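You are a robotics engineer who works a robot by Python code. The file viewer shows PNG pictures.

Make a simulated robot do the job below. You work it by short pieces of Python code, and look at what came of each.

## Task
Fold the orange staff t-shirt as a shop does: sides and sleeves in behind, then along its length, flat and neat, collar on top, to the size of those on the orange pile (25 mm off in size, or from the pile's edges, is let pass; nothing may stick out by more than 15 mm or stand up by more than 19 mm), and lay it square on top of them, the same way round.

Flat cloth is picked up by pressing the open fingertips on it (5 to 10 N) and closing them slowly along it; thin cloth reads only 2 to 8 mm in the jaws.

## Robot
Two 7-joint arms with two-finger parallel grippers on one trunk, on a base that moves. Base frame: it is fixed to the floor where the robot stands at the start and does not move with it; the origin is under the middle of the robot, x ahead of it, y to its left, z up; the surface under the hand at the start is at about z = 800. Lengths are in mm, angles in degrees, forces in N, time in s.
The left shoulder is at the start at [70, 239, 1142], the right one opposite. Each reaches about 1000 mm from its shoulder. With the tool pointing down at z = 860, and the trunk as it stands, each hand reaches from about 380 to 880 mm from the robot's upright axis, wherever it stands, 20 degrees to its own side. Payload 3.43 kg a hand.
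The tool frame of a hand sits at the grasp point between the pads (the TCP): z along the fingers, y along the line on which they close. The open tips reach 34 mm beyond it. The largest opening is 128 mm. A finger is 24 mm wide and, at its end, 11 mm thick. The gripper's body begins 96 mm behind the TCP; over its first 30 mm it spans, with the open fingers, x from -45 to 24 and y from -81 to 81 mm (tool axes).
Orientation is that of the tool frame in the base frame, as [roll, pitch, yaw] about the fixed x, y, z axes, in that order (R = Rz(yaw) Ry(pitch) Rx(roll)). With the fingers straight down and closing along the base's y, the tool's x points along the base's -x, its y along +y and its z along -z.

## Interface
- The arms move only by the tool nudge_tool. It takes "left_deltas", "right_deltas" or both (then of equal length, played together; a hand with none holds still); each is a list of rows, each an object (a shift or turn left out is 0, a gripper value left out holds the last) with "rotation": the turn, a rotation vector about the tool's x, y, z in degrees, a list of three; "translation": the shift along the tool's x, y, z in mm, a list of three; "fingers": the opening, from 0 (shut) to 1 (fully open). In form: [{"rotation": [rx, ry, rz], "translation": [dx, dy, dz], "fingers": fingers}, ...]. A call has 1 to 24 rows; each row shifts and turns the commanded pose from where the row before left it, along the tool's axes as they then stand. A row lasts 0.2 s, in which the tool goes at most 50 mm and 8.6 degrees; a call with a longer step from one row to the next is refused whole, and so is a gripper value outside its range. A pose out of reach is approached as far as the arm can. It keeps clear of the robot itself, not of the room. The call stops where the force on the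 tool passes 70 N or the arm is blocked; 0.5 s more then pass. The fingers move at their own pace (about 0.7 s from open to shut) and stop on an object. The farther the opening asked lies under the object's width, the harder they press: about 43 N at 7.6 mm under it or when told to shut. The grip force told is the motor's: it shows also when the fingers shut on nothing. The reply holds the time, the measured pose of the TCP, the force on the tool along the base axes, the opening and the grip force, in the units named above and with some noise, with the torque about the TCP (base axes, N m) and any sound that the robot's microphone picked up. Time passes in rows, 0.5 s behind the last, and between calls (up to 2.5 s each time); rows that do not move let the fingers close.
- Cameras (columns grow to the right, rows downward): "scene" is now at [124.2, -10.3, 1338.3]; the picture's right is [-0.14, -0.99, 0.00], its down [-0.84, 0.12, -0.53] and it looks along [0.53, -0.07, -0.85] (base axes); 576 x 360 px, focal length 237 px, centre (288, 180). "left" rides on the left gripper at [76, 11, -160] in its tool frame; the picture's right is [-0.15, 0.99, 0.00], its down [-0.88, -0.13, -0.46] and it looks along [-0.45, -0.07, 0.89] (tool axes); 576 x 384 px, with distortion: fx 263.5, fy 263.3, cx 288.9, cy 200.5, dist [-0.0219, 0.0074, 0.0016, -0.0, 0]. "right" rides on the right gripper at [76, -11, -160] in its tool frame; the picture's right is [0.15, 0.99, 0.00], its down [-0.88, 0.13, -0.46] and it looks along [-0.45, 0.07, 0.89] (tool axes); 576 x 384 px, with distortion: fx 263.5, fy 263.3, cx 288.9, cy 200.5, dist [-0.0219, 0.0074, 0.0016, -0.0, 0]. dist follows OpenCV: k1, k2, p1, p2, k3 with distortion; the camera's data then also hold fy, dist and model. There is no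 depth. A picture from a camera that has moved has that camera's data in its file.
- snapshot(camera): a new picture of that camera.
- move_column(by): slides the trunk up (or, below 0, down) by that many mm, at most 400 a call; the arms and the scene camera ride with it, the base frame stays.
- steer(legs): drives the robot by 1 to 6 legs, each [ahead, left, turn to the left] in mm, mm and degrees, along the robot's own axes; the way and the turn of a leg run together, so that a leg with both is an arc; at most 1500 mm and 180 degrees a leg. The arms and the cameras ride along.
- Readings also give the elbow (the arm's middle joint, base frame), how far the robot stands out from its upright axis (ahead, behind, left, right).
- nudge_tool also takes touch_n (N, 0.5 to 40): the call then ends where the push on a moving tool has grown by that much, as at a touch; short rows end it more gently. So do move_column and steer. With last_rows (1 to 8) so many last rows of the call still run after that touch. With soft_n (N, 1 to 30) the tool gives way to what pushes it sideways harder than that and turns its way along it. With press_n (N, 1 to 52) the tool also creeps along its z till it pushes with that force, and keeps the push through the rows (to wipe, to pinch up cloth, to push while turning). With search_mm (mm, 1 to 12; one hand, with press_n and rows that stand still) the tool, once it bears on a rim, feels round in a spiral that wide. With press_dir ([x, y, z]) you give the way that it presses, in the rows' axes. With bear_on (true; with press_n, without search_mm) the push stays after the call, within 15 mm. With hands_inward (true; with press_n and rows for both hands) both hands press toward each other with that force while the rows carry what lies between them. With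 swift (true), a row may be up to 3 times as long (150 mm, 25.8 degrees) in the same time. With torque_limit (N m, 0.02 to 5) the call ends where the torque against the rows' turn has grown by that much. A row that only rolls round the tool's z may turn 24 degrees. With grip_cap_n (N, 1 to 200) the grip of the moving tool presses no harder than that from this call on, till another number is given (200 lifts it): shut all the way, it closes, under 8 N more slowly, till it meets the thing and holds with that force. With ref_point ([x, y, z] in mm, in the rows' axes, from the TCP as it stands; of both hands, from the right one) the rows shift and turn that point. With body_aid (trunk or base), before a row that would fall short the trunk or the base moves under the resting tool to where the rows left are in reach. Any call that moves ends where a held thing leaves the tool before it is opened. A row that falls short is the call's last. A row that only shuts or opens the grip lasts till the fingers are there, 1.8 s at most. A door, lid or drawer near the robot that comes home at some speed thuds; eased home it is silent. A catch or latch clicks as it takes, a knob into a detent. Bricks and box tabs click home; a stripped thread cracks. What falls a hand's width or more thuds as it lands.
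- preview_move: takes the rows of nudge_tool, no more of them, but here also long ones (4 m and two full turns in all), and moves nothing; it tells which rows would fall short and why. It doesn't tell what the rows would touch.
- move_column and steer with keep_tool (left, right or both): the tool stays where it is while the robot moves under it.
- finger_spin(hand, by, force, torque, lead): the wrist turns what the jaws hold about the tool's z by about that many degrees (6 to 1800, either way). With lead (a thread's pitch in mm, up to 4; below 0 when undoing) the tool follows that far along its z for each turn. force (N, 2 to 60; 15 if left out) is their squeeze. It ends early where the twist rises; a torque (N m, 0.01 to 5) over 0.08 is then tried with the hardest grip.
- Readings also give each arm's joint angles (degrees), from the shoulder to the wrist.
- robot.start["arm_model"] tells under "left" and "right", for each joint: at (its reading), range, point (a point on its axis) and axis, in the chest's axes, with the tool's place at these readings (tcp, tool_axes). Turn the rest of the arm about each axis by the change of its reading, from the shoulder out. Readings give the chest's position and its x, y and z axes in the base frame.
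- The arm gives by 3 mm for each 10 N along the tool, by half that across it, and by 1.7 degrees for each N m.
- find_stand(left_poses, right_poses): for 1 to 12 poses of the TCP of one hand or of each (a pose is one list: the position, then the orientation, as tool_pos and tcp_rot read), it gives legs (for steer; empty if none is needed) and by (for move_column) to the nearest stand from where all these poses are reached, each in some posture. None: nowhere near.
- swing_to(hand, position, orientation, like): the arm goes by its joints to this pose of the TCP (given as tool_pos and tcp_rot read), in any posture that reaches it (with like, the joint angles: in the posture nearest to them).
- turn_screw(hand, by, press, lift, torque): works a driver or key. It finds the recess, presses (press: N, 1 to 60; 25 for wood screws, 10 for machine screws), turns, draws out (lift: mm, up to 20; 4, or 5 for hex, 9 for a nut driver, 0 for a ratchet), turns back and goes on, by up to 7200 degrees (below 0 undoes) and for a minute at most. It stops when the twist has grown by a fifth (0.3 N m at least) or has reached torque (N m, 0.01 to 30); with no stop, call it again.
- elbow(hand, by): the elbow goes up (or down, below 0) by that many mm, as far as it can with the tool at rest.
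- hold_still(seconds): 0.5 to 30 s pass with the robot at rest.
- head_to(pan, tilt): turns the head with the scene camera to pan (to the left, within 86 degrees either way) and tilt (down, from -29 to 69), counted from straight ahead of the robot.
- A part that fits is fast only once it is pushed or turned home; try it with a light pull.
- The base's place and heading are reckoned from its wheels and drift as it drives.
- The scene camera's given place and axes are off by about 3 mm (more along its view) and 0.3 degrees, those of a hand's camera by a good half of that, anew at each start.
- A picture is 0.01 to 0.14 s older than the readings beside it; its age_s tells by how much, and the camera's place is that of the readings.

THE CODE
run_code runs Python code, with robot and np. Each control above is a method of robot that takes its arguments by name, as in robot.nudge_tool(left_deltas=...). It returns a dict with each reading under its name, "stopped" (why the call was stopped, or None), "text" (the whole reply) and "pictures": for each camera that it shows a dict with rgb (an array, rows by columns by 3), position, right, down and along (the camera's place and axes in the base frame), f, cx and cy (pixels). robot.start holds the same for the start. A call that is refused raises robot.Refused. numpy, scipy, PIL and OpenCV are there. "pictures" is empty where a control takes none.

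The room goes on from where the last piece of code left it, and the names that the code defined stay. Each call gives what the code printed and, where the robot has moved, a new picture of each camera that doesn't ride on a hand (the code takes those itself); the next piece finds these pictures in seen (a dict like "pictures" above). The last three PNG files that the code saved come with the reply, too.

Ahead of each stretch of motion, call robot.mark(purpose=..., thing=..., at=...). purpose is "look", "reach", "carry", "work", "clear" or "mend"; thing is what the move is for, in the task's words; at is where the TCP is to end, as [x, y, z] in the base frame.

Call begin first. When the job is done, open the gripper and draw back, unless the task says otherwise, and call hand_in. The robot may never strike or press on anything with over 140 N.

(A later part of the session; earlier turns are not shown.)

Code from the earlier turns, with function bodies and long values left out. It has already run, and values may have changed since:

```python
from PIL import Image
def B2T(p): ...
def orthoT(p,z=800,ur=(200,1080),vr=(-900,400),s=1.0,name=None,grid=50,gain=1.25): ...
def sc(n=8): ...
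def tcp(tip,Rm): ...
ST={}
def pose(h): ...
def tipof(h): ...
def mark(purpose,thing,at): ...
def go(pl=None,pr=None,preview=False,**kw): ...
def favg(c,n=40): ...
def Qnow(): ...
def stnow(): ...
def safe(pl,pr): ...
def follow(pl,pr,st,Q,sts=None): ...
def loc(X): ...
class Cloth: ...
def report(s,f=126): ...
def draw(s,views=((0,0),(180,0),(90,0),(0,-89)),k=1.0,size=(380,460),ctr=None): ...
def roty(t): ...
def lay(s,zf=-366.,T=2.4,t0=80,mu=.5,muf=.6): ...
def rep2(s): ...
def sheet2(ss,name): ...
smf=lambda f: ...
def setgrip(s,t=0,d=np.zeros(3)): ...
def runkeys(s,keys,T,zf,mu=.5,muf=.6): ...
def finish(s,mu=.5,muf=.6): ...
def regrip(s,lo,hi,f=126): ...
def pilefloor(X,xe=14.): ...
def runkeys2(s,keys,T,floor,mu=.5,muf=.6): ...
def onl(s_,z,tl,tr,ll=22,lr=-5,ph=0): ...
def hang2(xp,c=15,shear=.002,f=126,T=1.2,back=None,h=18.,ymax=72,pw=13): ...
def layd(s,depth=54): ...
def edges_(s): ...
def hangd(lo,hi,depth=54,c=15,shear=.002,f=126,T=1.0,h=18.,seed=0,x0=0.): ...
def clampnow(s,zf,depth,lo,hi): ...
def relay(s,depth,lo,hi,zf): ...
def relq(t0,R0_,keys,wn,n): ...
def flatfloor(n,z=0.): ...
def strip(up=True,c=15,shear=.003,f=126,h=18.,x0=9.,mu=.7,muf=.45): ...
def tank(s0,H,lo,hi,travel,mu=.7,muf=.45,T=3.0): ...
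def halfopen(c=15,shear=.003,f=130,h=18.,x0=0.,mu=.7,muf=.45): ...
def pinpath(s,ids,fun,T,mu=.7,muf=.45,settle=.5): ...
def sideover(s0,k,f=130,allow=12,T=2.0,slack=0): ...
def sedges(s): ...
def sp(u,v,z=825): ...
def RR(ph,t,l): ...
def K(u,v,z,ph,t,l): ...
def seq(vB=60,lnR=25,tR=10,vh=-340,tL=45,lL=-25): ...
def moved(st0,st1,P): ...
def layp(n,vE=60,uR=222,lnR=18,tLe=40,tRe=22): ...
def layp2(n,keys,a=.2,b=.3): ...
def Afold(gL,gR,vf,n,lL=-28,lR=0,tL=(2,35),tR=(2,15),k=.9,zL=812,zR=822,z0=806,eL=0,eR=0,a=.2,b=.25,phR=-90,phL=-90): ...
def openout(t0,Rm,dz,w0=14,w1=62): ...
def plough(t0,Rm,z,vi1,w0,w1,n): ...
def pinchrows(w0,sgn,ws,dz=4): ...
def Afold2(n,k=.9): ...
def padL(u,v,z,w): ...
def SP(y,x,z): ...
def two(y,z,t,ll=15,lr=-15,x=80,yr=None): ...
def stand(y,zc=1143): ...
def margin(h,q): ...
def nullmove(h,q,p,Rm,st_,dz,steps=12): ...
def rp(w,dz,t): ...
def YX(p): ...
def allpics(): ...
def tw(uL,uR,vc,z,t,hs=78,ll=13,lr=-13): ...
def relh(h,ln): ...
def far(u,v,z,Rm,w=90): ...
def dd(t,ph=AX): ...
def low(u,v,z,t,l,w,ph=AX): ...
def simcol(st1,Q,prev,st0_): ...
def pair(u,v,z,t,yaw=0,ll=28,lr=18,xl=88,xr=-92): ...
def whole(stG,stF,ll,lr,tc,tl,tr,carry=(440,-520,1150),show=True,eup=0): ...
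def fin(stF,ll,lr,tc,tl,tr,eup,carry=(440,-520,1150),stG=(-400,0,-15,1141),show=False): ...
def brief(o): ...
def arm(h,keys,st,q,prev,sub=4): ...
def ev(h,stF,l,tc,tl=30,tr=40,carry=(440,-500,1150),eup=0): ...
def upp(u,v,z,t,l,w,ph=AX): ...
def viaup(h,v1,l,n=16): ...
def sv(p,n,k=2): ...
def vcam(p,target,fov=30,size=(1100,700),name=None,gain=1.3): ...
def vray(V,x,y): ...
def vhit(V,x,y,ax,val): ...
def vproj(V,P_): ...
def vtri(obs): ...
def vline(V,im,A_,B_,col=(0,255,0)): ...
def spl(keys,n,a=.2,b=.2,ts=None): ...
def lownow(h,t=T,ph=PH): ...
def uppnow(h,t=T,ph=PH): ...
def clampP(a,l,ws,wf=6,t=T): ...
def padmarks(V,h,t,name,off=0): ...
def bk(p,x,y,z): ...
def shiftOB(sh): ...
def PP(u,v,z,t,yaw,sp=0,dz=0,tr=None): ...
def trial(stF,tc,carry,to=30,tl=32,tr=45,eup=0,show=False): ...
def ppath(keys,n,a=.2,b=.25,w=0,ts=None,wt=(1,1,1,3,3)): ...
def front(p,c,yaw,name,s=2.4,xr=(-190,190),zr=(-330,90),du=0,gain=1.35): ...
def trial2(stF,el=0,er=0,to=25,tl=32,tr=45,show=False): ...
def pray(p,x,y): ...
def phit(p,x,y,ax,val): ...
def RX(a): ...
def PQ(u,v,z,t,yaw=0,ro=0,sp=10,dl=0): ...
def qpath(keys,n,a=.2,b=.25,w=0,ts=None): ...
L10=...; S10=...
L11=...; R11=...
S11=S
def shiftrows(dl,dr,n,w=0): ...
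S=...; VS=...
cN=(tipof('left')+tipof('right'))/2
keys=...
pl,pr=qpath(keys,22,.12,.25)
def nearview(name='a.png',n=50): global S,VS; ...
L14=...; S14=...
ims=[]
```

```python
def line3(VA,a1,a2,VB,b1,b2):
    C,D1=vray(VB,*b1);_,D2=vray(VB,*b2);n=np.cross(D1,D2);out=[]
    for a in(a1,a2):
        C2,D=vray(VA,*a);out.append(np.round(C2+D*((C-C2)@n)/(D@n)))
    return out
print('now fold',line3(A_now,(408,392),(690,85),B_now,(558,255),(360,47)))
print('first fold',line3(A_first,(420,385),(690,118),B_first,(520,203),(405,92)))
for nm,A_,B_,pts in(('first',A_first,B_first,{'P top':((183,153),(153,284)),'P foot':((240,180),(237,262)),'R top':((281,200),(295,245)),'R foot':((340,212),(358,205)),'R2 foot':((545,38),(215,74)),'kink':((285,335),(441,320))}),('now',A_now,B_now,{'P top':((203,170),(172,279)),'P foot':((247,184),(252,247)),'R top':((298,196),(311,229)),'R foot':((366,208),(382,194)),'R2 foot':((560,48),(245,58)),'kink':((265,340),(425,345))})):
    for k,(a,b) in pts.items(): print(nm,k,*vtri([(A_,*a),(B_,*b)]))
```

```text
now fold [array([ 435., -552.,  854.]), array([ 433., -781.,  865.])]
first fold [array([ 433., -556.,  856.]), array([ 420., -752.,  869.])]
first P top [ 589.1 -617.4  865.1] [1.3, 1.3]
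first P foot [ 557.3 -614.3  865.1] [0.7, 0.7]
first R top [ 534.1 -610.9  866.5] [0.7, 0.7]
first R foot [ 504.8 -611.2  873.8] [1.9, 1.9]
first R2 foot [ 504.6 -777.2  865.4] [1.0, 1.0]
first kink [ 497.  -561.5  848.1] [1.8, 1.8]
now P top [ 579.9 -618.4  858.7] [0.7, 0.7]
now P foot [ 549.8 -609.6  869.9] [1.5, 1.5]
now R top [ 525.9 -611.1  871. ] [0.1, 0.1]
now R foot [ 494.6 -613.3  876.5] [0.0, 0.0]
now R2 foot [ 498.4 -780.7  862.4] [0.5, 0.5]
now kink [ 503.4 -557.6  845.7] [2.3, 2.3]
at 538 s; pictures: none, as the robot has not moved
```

```python
A1=vcam(S11,(560,-630,860),18,(700,520),gain=1.8);B1=vcam(L11,(570,-620,860),44,(700,520),gain=1.8)
A2=vcam(S11,(570,-750,860),18,(700,520),gain=1.8);B2=vcam(R11,(570,-750,860),50,(700,520),gain=1.8)
Image.fromarray(np.vstack([np.hstack([A1['im'],B1['im']]),np.hstack([A2['im'],B2['im']])])).save('a.png')
```

```text
at 538 s; pictures: a.png
```

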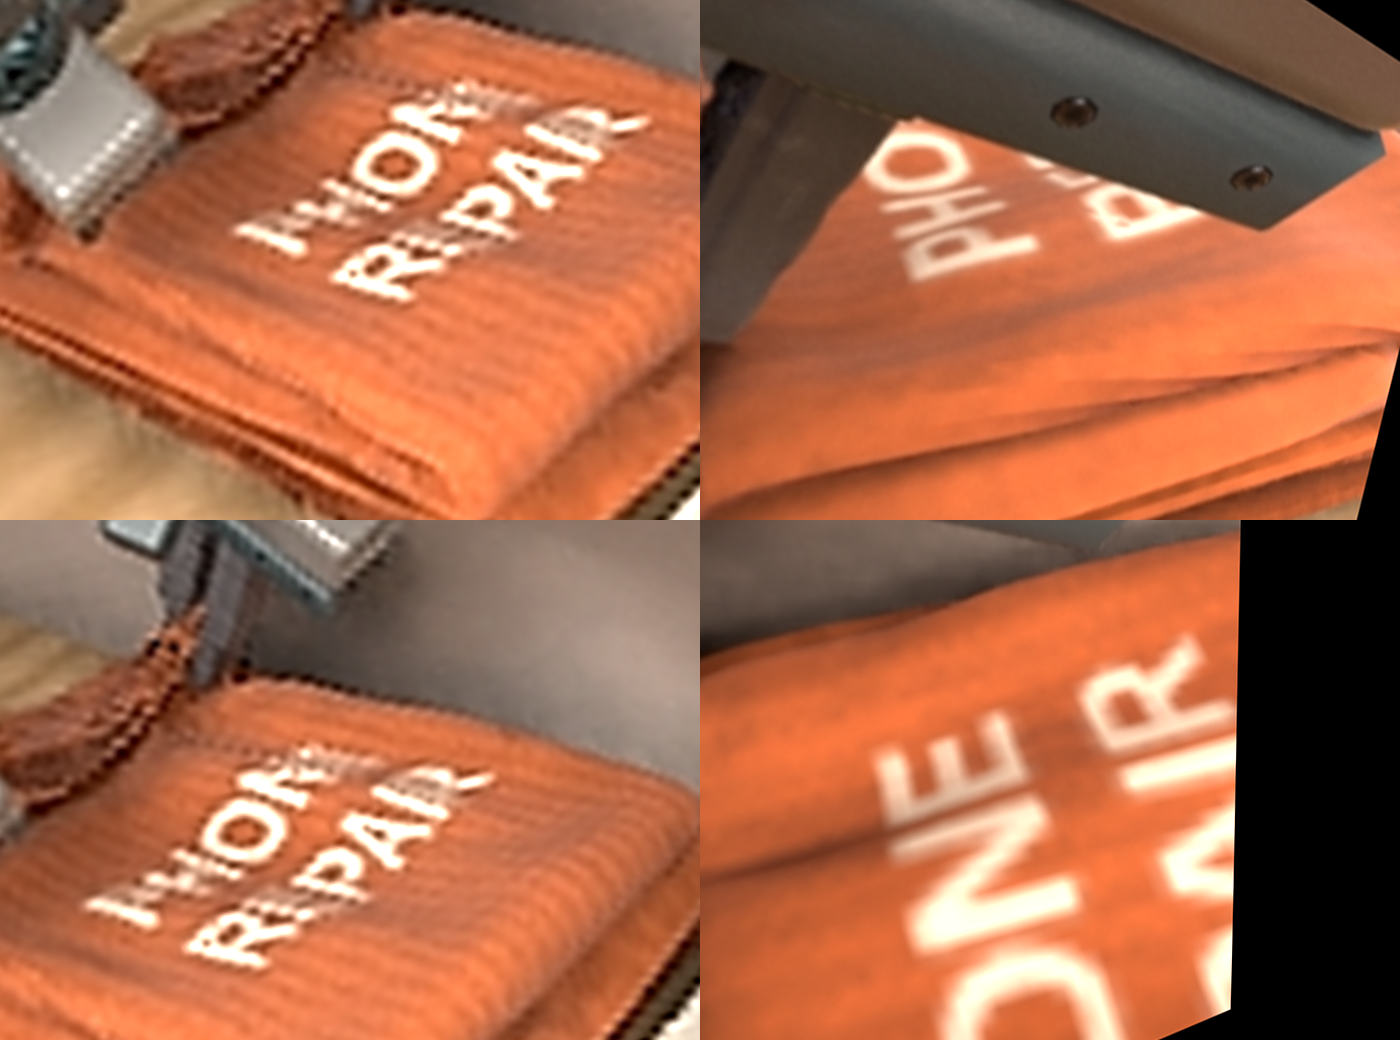

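```python
for k,(a,b) in {'P top':((236,230),(215,280)),'P foot':((300,250),(336,250)),'R top':((333,277),(408,240)),'O mid':((405,165),(220,155))}.items(): print(k,*vtri([(A1,*a),(B1,*b)]))
for k,(a,b) in {'R2 foot':((495,252),(490,118)),'N top':((245,262),(215,430)),'E foot':((378,238),(300,192))}.items(): print(k,*vtri([(A2,*a),(B2,*b)]))
```

```text
P top [ 606.6 -619.   861.6] [0.9, 0.9]
P foot [ 574.7 -618.1  865.2] [0.0, 0.0]
R top [ 555.4 -613.8  865.1] [1.3, 1.3]
O mid [ 585.4 -701.   857.8] [1.6, 1.6]
R2 foot [ 520.2 -783.   861.4] [1.8, 1.8]
N top [ 606.6 -720.5  861.3] [3.1, 3.1]
E foot [ 574.5 -778.7  853.9] [0.8, 0.8]
at 538 s; pictures: none, as the robot has not moved
```

```python
cN=(tipof('left')+tipof('right'))/2
keys=[(*cN,26,-1.3,1.7),(540,-687,1000,28,-4.2,5.6),(468,-681,1067,28,-4.5,6),(408,-676,1123,27,-4.5,6)]
pl,pr=qpath(keys,15,.2,.35)
if safe(pl,pr):
    mark('mend','folded orange t-shirt, lying slack on the pile',tcp(*pr[-1][:2]));go(pl,pr)
    cN=(tipof('left')+tipof('right'))/2
    keys=[(*cN,27,-4.5,6),(424,-677,1106,27,-4.5,6),(481,-682,1052,28,-4.5,6),(543,-687,995,28,-4.2,5.6),(585,-691,962,27,-2.8,3.7),(622,-695,927,26,-1.3,1.7)]
    pl,pr=qpath(keys,24,.12,.22)
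    if safe(pl,pr):
        mark('carry','folded orange t-shirt, onto the orange pile',tcp(*pr[-1][:2]));go(pl,pr)
        nearview();S15=S;Lp=favg('left',20);L15=Lp
        A_=vcam(S15,(500,-610,850),20,(700,520),gain=1.8);B_=vcam(L15,(510,-610,850),56,(700,520),gain=1.8);Image.fromarray(np.hstack([A_['im'],B_['im']])).save('b.png')
        orthoT(S,858,(340,840),(-900,-460),2.0,'c.png',gain=1.7)
```

```text
max step {'left_deltas': (np.float64(24.5), np.float64(1.4)), 'right_deltas': (np.float64(25.9), np.float64(1.4))}
every row is in reach
max step {'left_deltas': (np.float64(24.5), np.float64(1.4)), 'right_deltas': (np.float64(25.9), np.float64(1.4))}
t 541.7 stopped None
left tip [ 416.7 -583.9 1113.2] z [ 0.3 -0.7 -0.7] y [ 0.9 -0.   0.5] F [ 1.1 -2.4 -2. ] w 7.4 g 32.4 q [108  -8 -85  90  63 -74  34] elb [ 517. -121. 1278.]
right tip [ 400.6 -767.8 1133.2] z [ 0.4 -0.4 -0.8] y [ 0.9 -0.   0.5] F [-0.4  3.   1. ] w 7.0 g 29.3 q [ 114   62  -89  100 -104   89  -77] elb [ -25. -675. 1236.]
base [39.7, -8.1, -23.9] chest [42.6, -13.1, 1143.6]
  > left joints allow a turn about the tool's z of: [210.0, -170.0]
  > right joints allow a turn about the tool's z of: [250.0, -90.0]
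  > stops so far: 1
max step {'left_deltas': (np.float64(13.8), np.float64(0.8)), 'right_deltas': (np.float64(14.8), np.float64(0.8))}
every row is in reach
max step {'left_deltas': (np.float64(13.8), np.float64(0.8)), 'right_deltas': (np.float64(14.8), np.float64(0.8))}
t 547.3 stopped None
left tip [ 624.2 -602.5  923.9] z [ 0.3 -0.6 -0.7] y [ 0.9 -0.   0.4] F [ 0.6 -2.6 -0.7] w 7.4 g 32.2 q [ 92  -3 -96  68  60 -55  15] elb [ 560. -103. 1153.]
right tip [ 618.8 -788.6  929.9] z [ 0.4 -0.3 -0.8] y [ 0.9 -0.   0.4] F [-0.7  2.9  1.8] w 7.0 g 29.4 q [  93   38  -92   65 -109   65  -83] elb [ 170. -639. 1159.]
base [39.7, -8.1, -23.9] chest [44.2, -12.8, 1143.3]
  > left joints allow a turn about the tool's z of: [190.0, -200.0]
  > right joints allow a turn about the tool's z of: [280.0, -90.0]
  > stops so far: 1
at 547 s; pictures: scene, a.png, b.png, c.png
```

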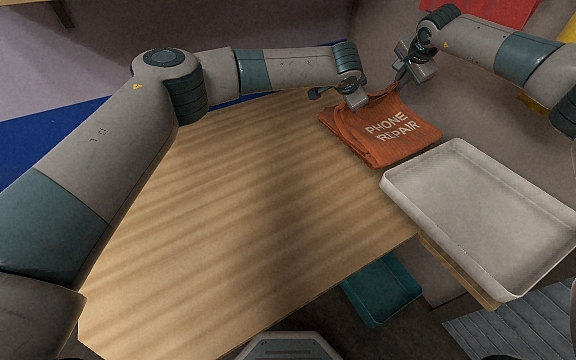

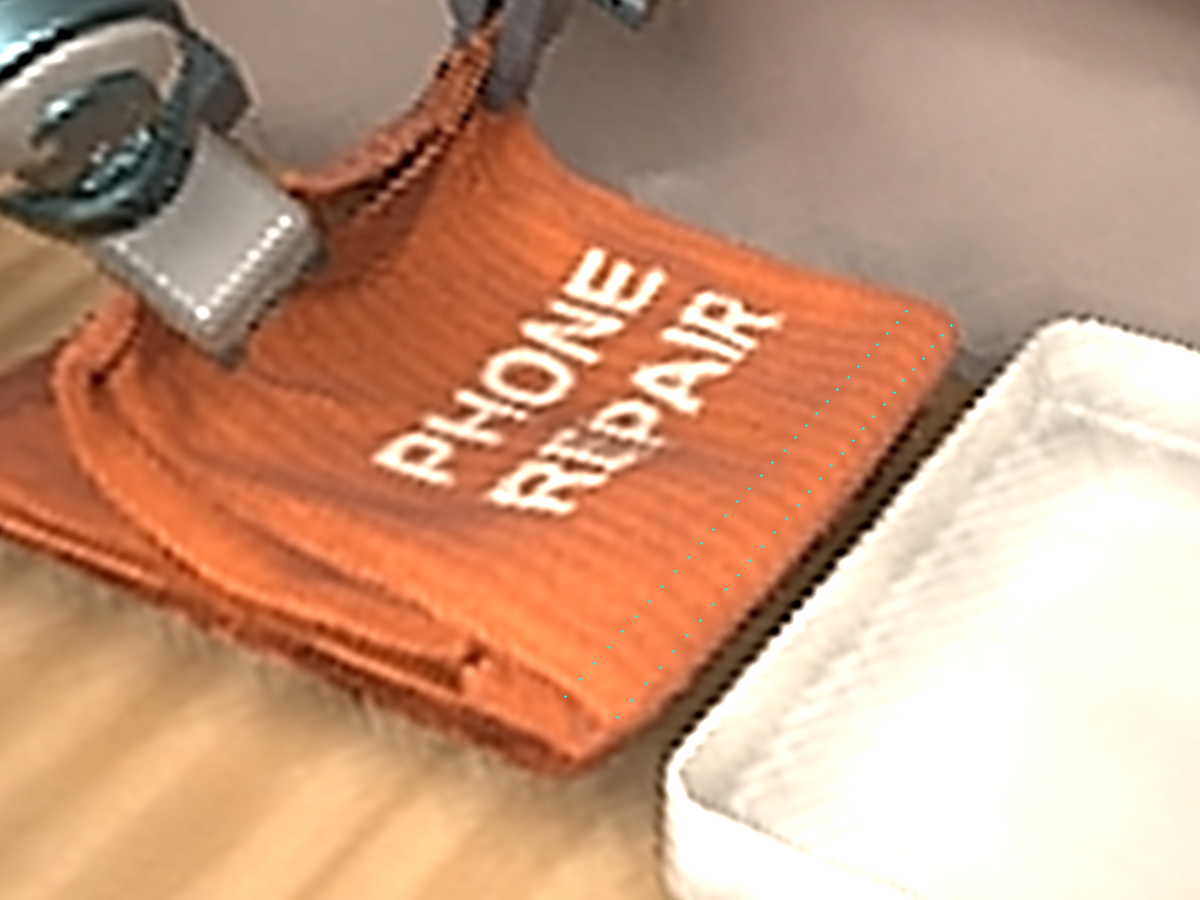

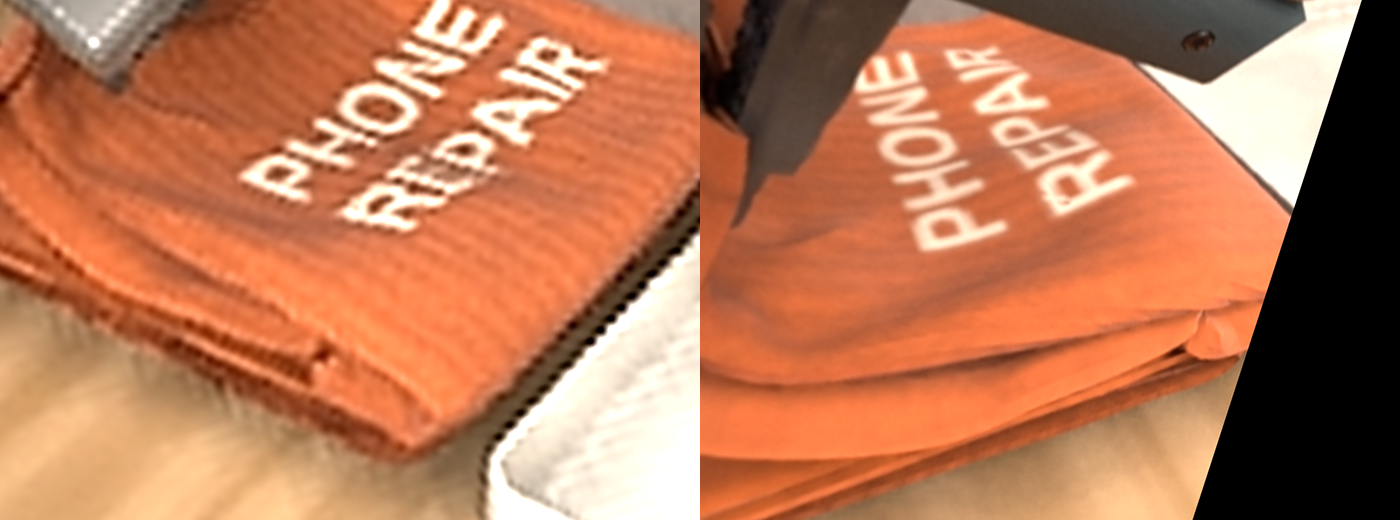

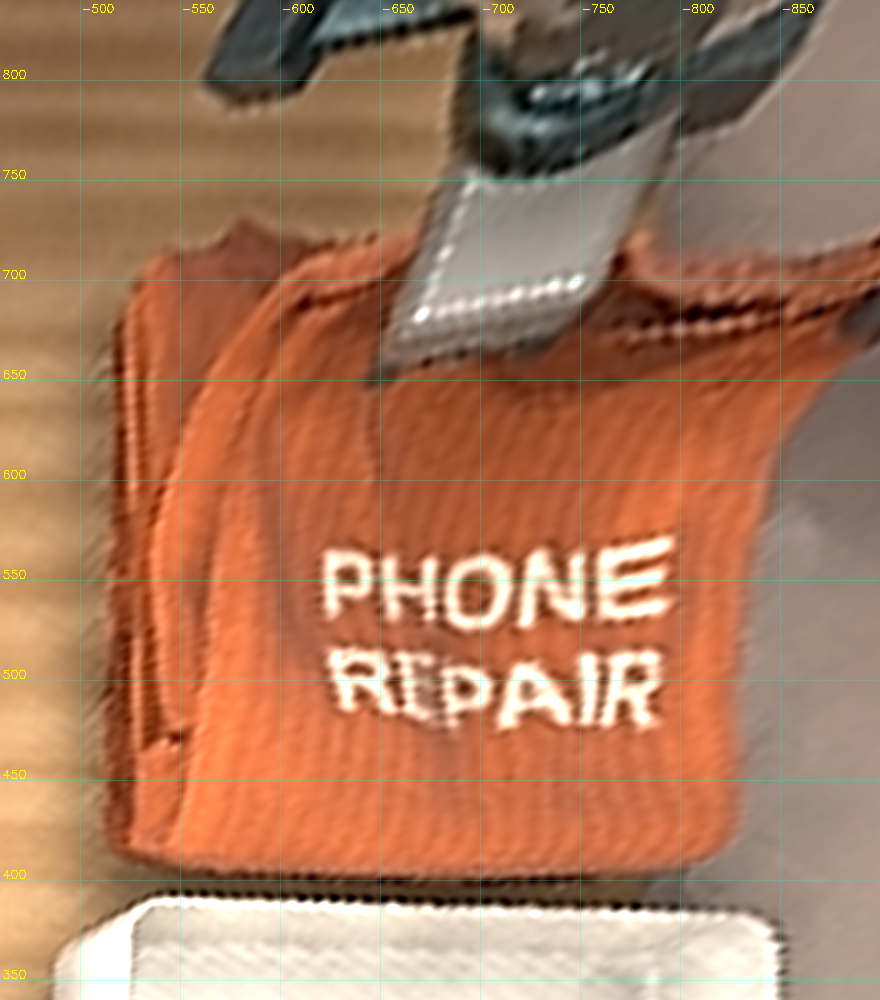

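```python
print('fold',line3(A_,(450,420),(690,178),B_,(590,212),(440,65)))
for k,(a,b) in {'P top':((242,178),(222,250)),'P foot':((308,201),(305,225)),'R top':((345,215),(355,216)),'R foot':((412,226),(433,183)),'R2 foot':((606,64),(300,46)),'kink':((322,358),(502,315))}.items(): print(k,*vtri([(A_,*a),(B_,*b)]))
```

```text
fold [array([ 412., -543.,  859.]), array([ 404., -723.,  861.])]
P top [ 558.9 -618.1  863.9] [1.3, 1.3]
P foot [ 525.4 -618.   865.8] [1.2, 1.2]
R top [ 505.7 -615.   867.6] [0.2, 0.2]
R foot [ 472.9 -612.9  876.5] [0.4, 0.4]
R2 foot [ 471.9 -774.6  865.8] [0.1, 0.1]
kink [ 473.7 -553.7  854.1] [2.6, 2.6]
at 547 s; pictures: none, as the robot has not moved
```

```python
cN=(tipof('left')+tipof('right'))/2
keys=[(*cN,26,-1.3,1.7),(639,-697,898,26,.8,.5),(652,-698,869,26,2,0)]
pl,pr=qpath(keys,10,.2,.4)
if safe(pl,pr):
    mark('carry','folded orange t-shirt, onto the orange pile',tcp(*pr[-1][:2]));go(pl,pr)
    nearview();S16=S;Lp=favg('left',20);L16=Lp;R16=favg('right',20)
    VL=vcam(Lp,(630,-640,865),84,(1100,800),name='b.png',gain=1.6)
    orthoT(S,858,(340,840),(-900,-460),2.0,'c.png',gain=1.7)
```

```text
max step {'left_deltas': (np.float64(7.9), np.float64(0.6)), 'right_deltas': (np.float64(9.1), np.float64(0.6))}
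every row is in reach
max step {'left_deltas': (np.float64(7.9), np.float64(0.6)), 'right_deltas': (np.float64(9.1), np.float64(0.6))}
t 549.7 stopped None
left tip [ 650.2 -605.6  870.1] z [ 0.4 -0.6 -0.7] y [0.9 0.  0.4] F [ 1.1 -2.5  1.2] w 7.4 g 32.9 q [ 88  -6 -99  60  58 -52  14] elb [ 547. -119. 1123.]
right tip [ 654.3 -790.9  869.6] z [ 0.4 -0.3 -0.9] y [0.9 0.  0.4] F [-1.1  2.8  4.1] w 7.0 g 29.4 q [  87   31  -91   51 -105   59  -93] elb [ 212. -615. 1125.]
base [39.7, -8.1, -23.9] chest [43.9, -12.4, 1145.0]
  > left joints allow a turn about the tool's z of: [190.0, -190.0]
  > right joints allow a turn about the tool's z of: [270.0, -70.0]
  > stops so far: 1
at 550 s; pictures: scene, a.png, b.png, c.png
```

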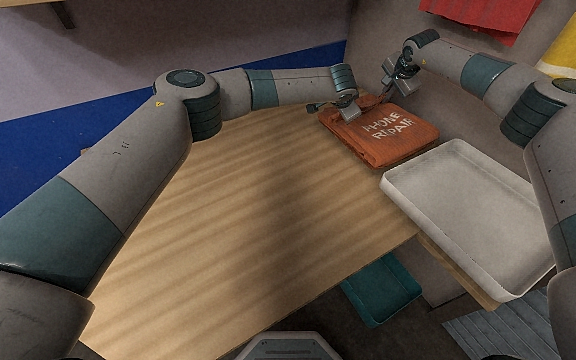

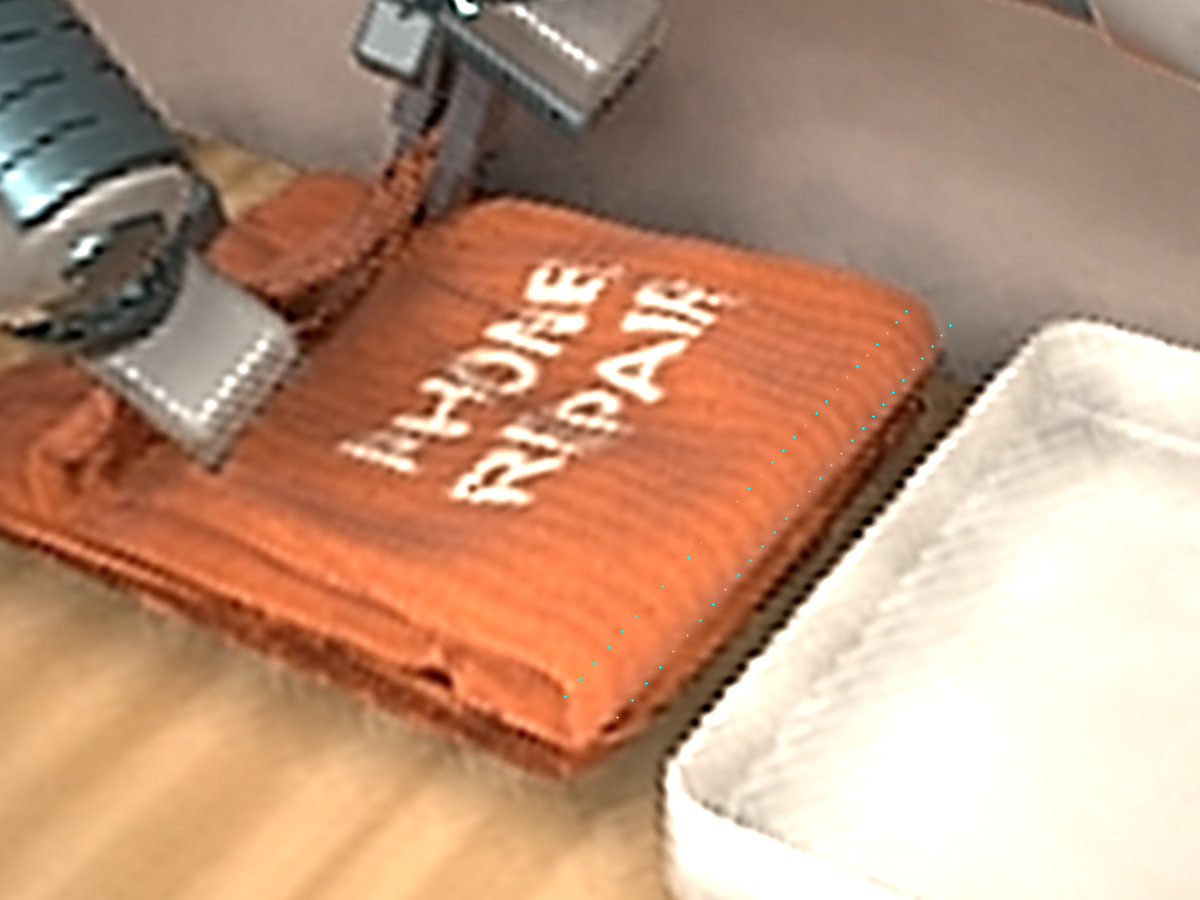

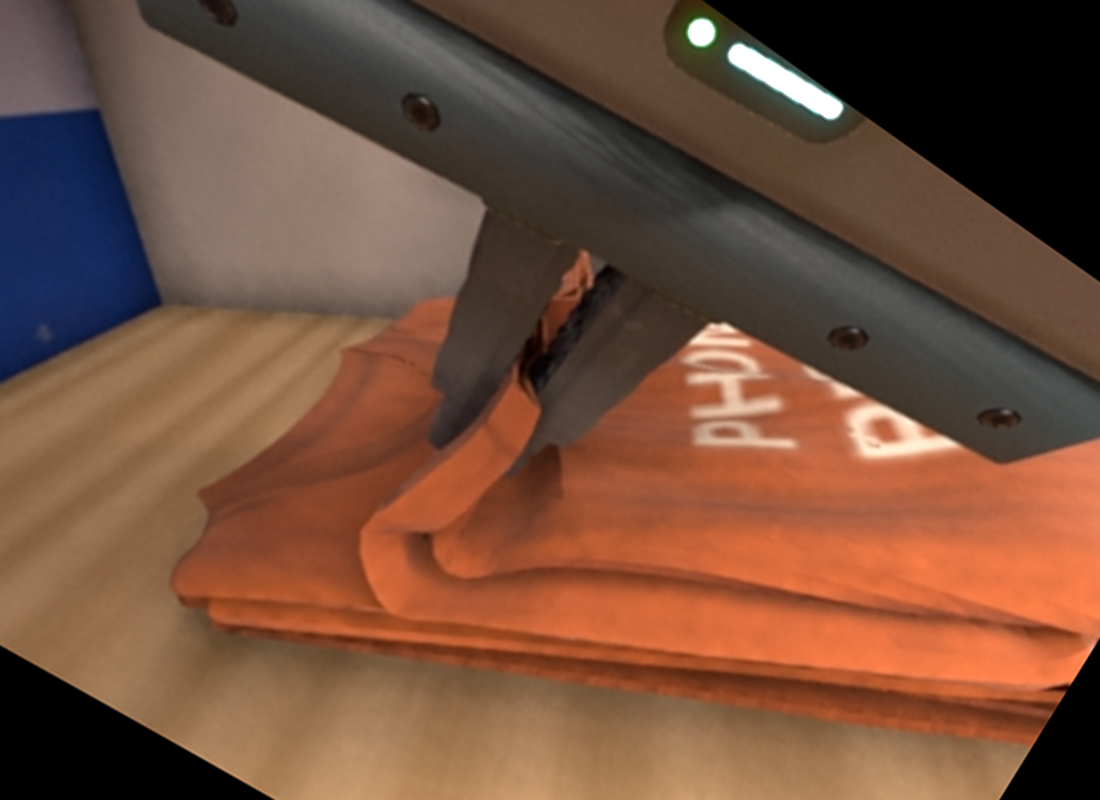

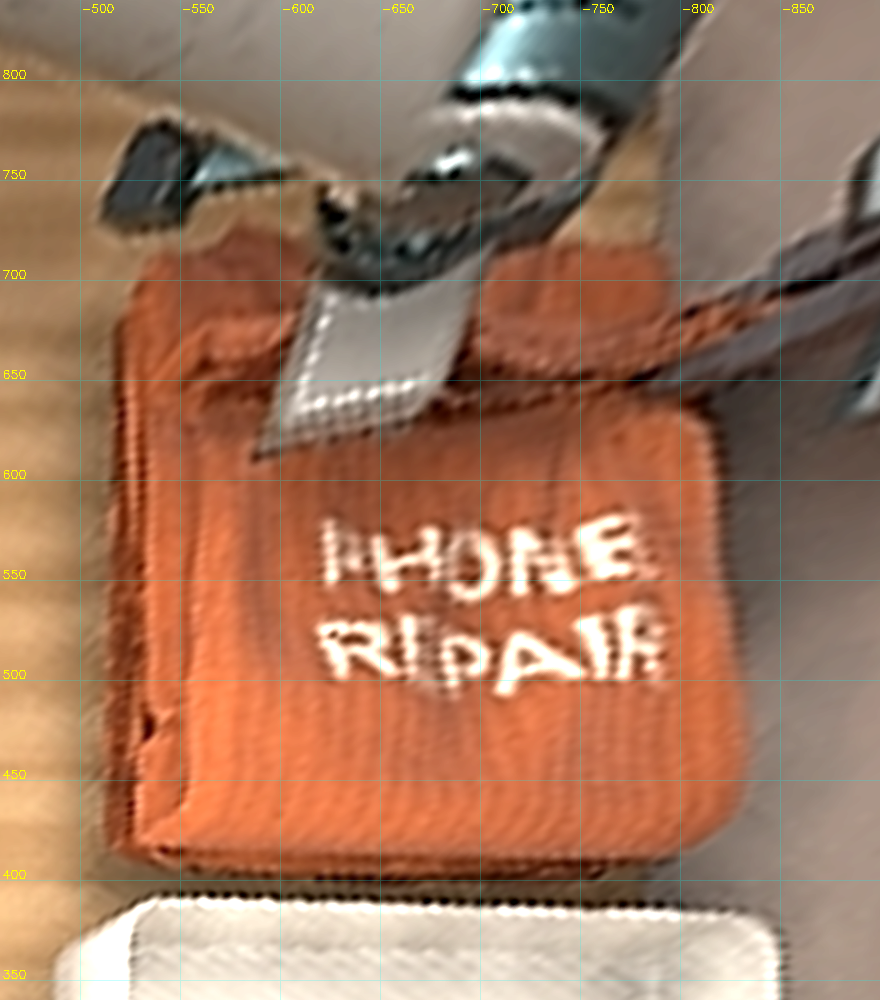

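```python
def openfar(h,ws):
    Rm=pose(h)[1];w0=ST[h+'_width'];d=Rm[:,1]*np.sign(Rm[0,1]);near=tipof(h)-w0/2*d
    return [(near+w/2*d+[0,0,-.5],Rm,w) for w in ws]
ws=[12,20,30,42,54,66,76,80]
pl=openfar('left',ws);pr=openfar('right',ws)
print(follow(pl,pr,stnow(),Qnow())[1])
if safe(pl,pr):
    mark('clear','folded orange t-shirt on the pile',tcp(*pr[-1][:2]));go(pl,pr)
    S=sc(30);Lp=favg('left',20);Rp=favg('right',20);S17,L17,R17=S,Lp,Rp
    VL=vcam(Lp,(690,-640,860),80,(1100,800),name='a.png',gain=1.6);VR=vcam(Rp,(690,-770,860),80,(1100,800),name='b.png',gain=1.6)
    orthoT(S,858,(340,840),(-900,-460),2.0,'c.png',gain=1.7)
```

```text
{'err': 0, 'L': [88, -6, -97, 53, 63, -50, 6], 'eL': [545, -122, 1125], 'cL': {}, 'R': [87, 22, -89, 34, -101, 59, -103], 'eR': [264, -574, 1128], 'cR': {'wrist-red': 27, 'fore-red': 25}, 'gg': 69, 'ad': 239}
max step {'left_deltas': (np.float64(6.0), np.float64(0.0)), 'right_deltas': (np.float64(6.0), np.float64(0.0))}
every row is in reach
max step {'left_deltas': (np.float64(6.0), np.float64(0.0)), 'right_deltas': (np.float64(6.0), np.float64(0.0))}
t 552.7 stopped None
left tip [ 683.  -604.9  884.5] z [ 0.4 -0.5 -0.8] y [0.9 0.  0.4] F [ 0.3 -1.9 -1.6] w 79.5 g 0.0 q [ 88  -6 -97  55  62 -51   8] elb [ 547. -119. 1127.]
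right tip [ 688.3 -789.9  884.6] z [ 0.4 -0.3 -0.9] y [0.9 0.  0.4] F [-0.3  3.2  2. ] w 79.9 g 0.1 q [  88   24  -89   39 -103   59 -100] elb [ 253. -584. 1131.]
base [39.7, -8.1, -23.9] chest [44.6, -12.5, 1145.0]
  > left joints allow a turn about the tool's z of: [180.0, -200.0]
  > right joints allow a turn about the tool's z of: [270.0, -70.0]
  > stops so far: 1
at 553 s; pictures: scene, a.png, b.png, c.png
```

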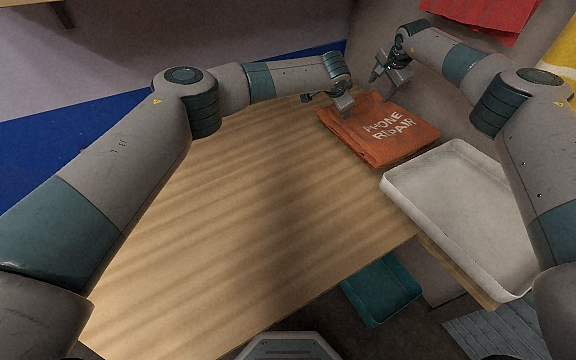

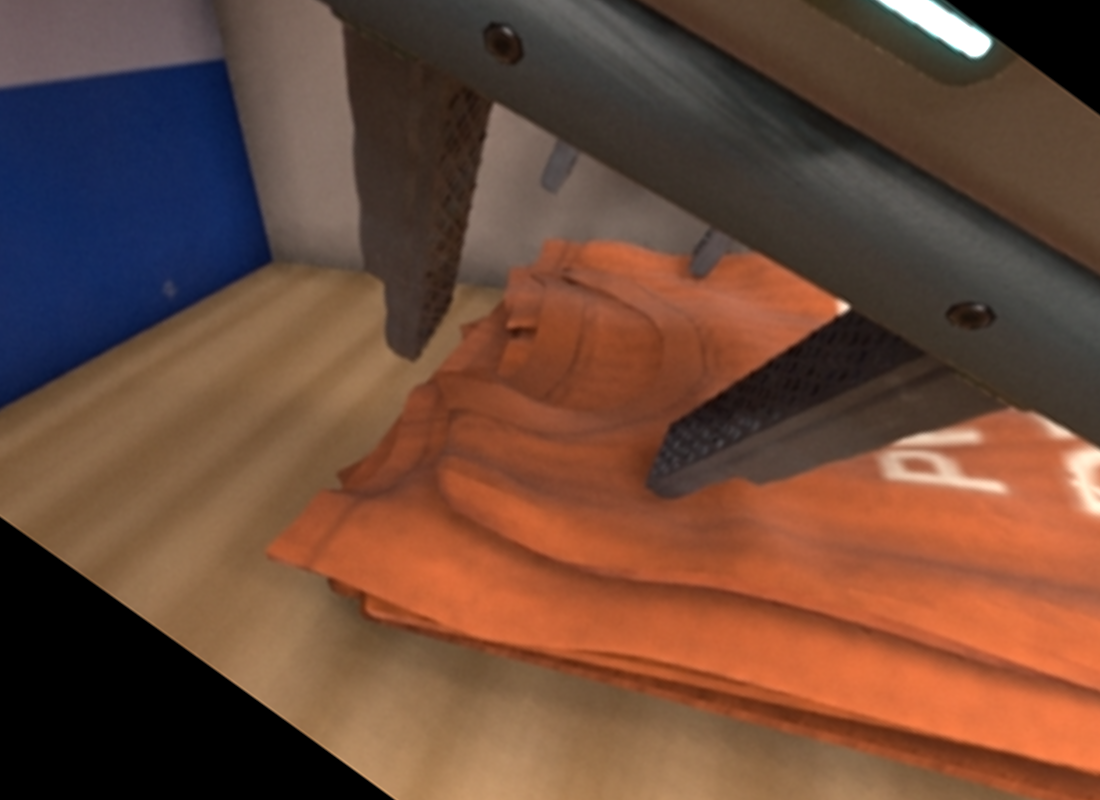

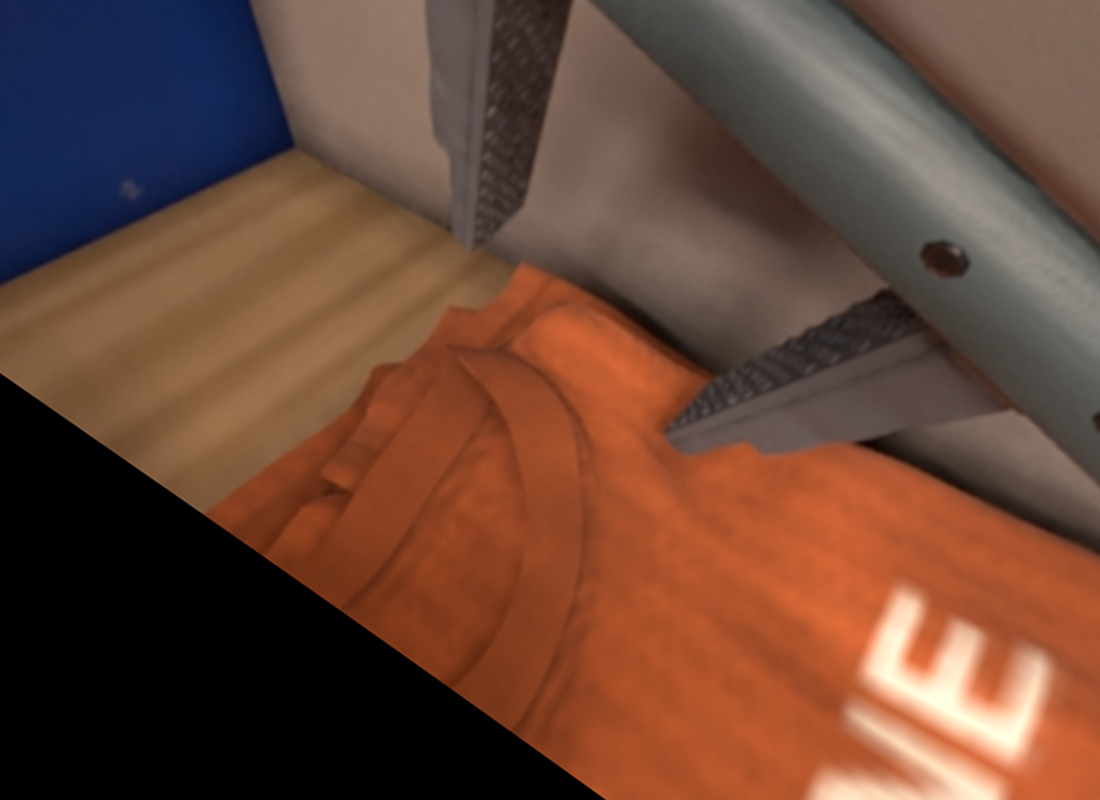

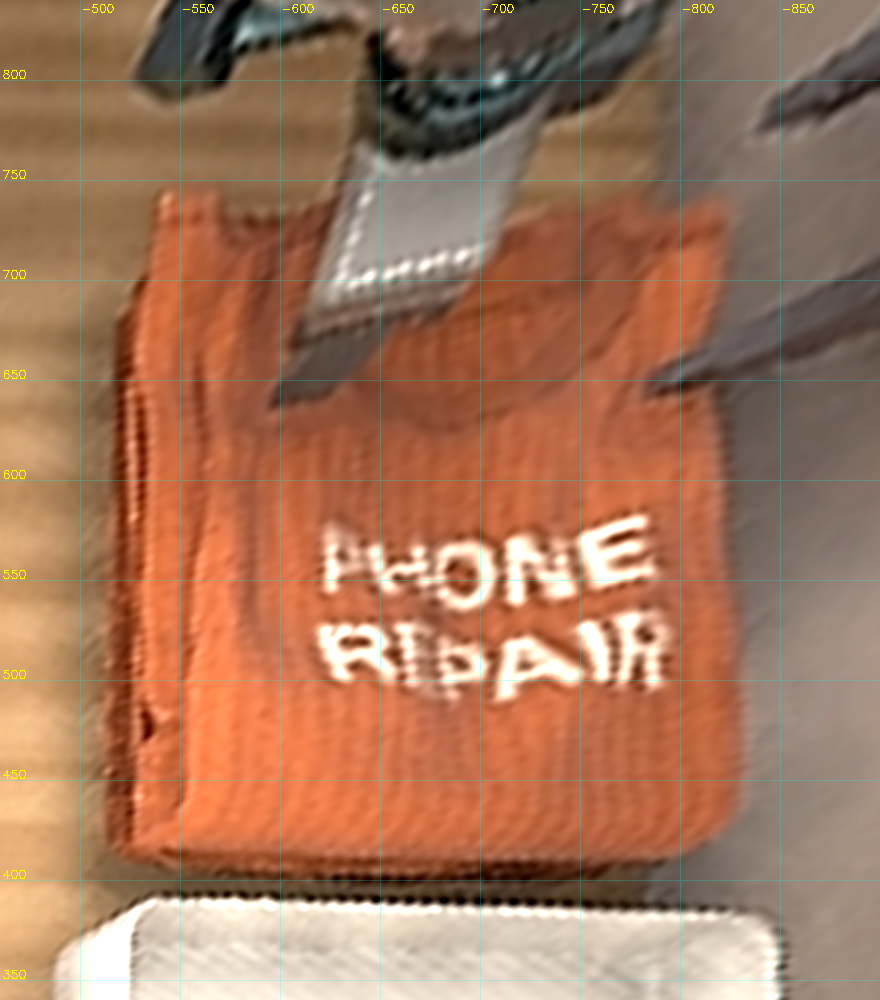

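```python
S17=sc(60);L17=favg('left',40);R17=favg('right',40)
orthoT(L17,850,(560,820),(-860,-510),3.0,'a.png',gain=1.9);orthoT(R17,850,(560,820),(-860,-510),3.0,'b.png',gain=1.9);orthoT(S17,850,(560,820),(-860,-510),3.0,'c.png',gain=1.9)
print([np.round(B2T(p['position'])) for p in(L17,R17,S17)])
```

```text
[array([ 635., -435.,  995.]), array([ 604., -661., 1024.]), array([ 151.,  -86., 1351.])]
at 553 s; pictures: a.png, b.png, c.png
```

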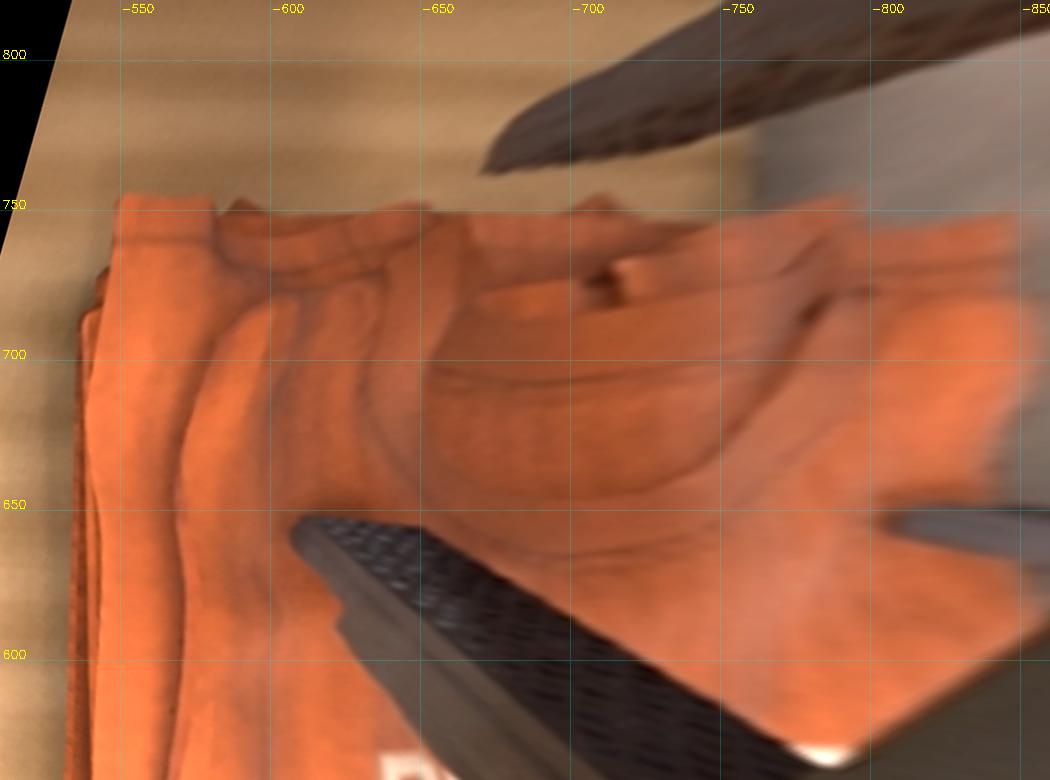

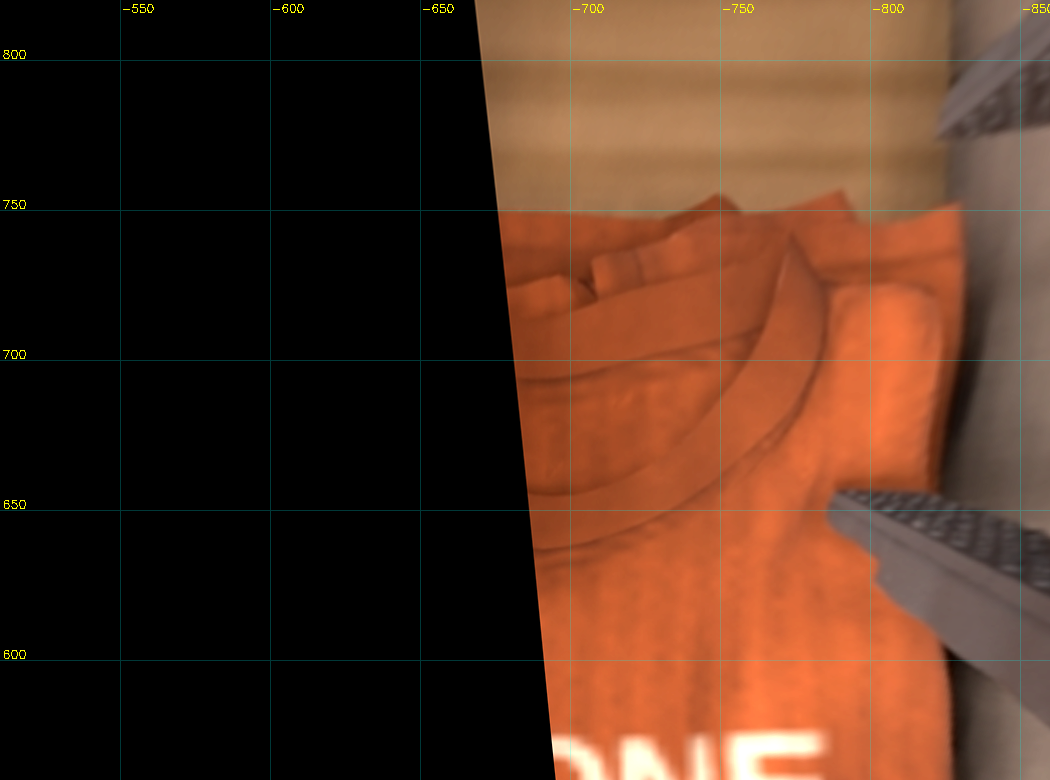

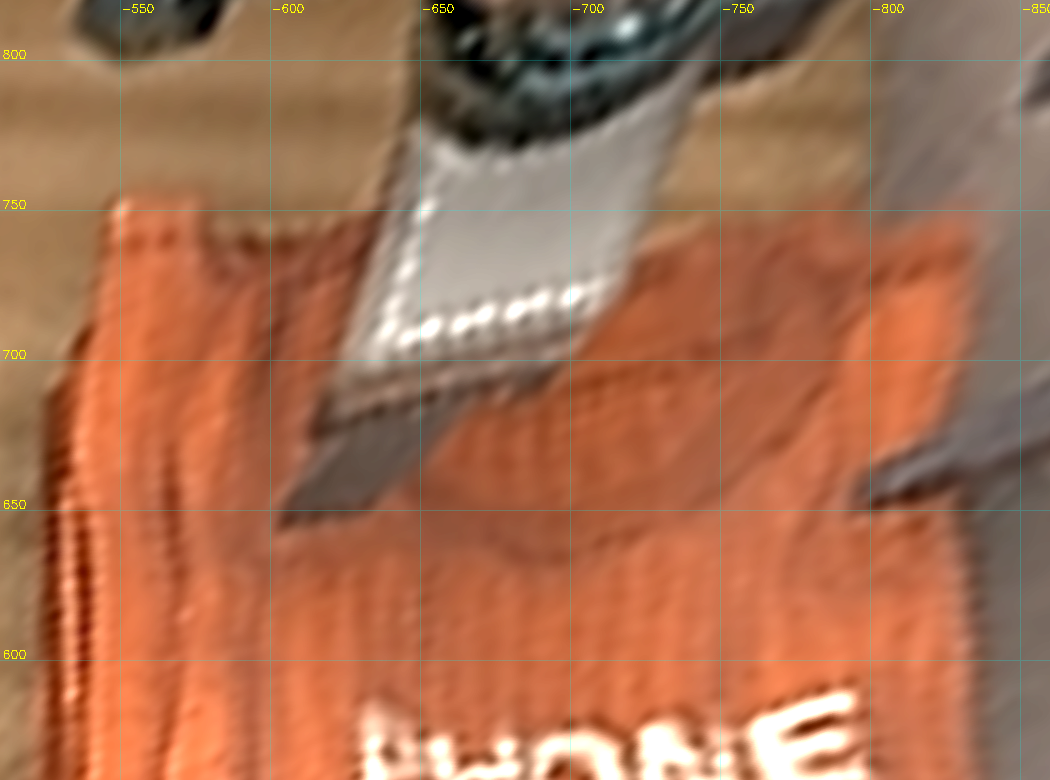

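```python
def nearnow(h):
    Rm=pose(h)[1];d=Rm[:,1]*np.sign(Rm[0,1]);return tipof(h)-ST[h+'_width']/2*d
aL=nearnow('left');aR=nearnow('right');print(aL,aR)
F0={h:B2T(ST[h+'_contact_force']) for h in('left','right')}
kl=[(*aL,80,26,34,2),(675,-609,870,60,33,31,1),(696,-612,869,42,38,28,0),(698,-612,862,40,38,28,0)]
kr=[(*aR,80,26,18,2),(680,-796,870,60,33,20,1),(702,-800,869,42,38,21,0),(704,-800,861,40,38,21,0)]
ts=[0,.35,.7,1]
pl=[low(*k[:3],k[4],k[5],k[3],k[6]) for k in spl(kl,10,.2,.3,ts)];pr=[low(*k[:3],k[4],k[5],k[3],k[6]) for k in spl(kr,10,.2,.3,ts)]
pl+=[pl[-1]]*3;pr+=[pr[-1]]*3
Q,r=follow(pl,pr,stnow(),Qnow());print(r)
print(follow([low(738,-598,860,38,28,40,0)],[low(742,-800,860,38,21,40,0)],stnow(),Q)[1])
if safe(pl,pr):
    mark('work','chest of the folded orange t-shirt, smoothed forward',tcp(*pr[-1][:2]));go(pl,pr)
    print(F0,[B2T(ST[h+'_mean force']) for h in('left','right')])
    L18=favg('left',20);R18=favg('right',20)
    orthoT(L18,850,(560,820),(-860,-510),3.0,'a.png',gain=1.9);orthoT(R18,850,(560,820),(-860,-510),3.0,'b.png',gain=1.9)
```

```text
[ 647.3 -606.3  867.1] [ 652.4 -790.8  867.1]
{'err': 0, 'L': [87, -13, -103, 43, 56, -51, 4], 'eL': [511, -156, 1118], 'cL': {}, 'R': [84, 24, -89, 40, -108, 44, -90], 'eR': [250, -584, 1104], 'cR': {'wrist-red': 29, 'fore-red': 28}, 'gg': 45, 'ad': 205}
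{'err': 8, 'L': [86, -11, -102, 39, 59, -48, -2], 'eL': [518, -149, 1113], 'cL': {}, 'R': [84, 6, -85, 2, -92, 41, -118], 'eR': [340, -482, 1104], 'cR': {}, 'gg': 58, 'ad': 182}
max step {'left_deltas': (np.float64(5.2), np.float64(2.6)), 'right_deltas': (np.float64(5.7), np.float64(2.5))}
every row is in reach
max step {'left_deltas': (np.float64(5.2), np.float64(2.6)), 'right_deltas': (np.float64(5.7), np.float64(2.5))}
t 555.3 stopped None
left tip [ 713.8 -611.7  874.8] z [ 0.5 -0.5 -0.7] y [ 0.8 -0.   0.6] F [-0.1 -1.4 -0.4] w 40.3 g 0.0 q [  88  -11 -102   46   55  -53    6] elb [ 518. -150. 1122.]
right tip [ 718.6 -800.   873.6] z [ 0.6 -0.4 -0.7] y [ 0.8 -0.   0.6] F [-1.2  2.   2.7] w 40.0 g 0.0 q [  85   26  -90   44 -110   45  -87] elb [ 239. -594. 1108.]
base [39.7, -8.1, -23.9] chest [44.4, -12.7, 1145.0]
  > left joints allow a turn about the tool's z of: [180.0, -200.0]
  > right joints allow a turn about the tool's z of: [270.0, -80.0]
  > stops so far: 1
{'left': array([ 0.3, -1.9, -1.6]), 'right': array([-0.3,  3.2,  2. ])} [array([ 0.4, -1.8, -0.2]), array([-1.1,  2. ,  2.7])]
at 555 s; pictures: scene, a.png, b.png
```

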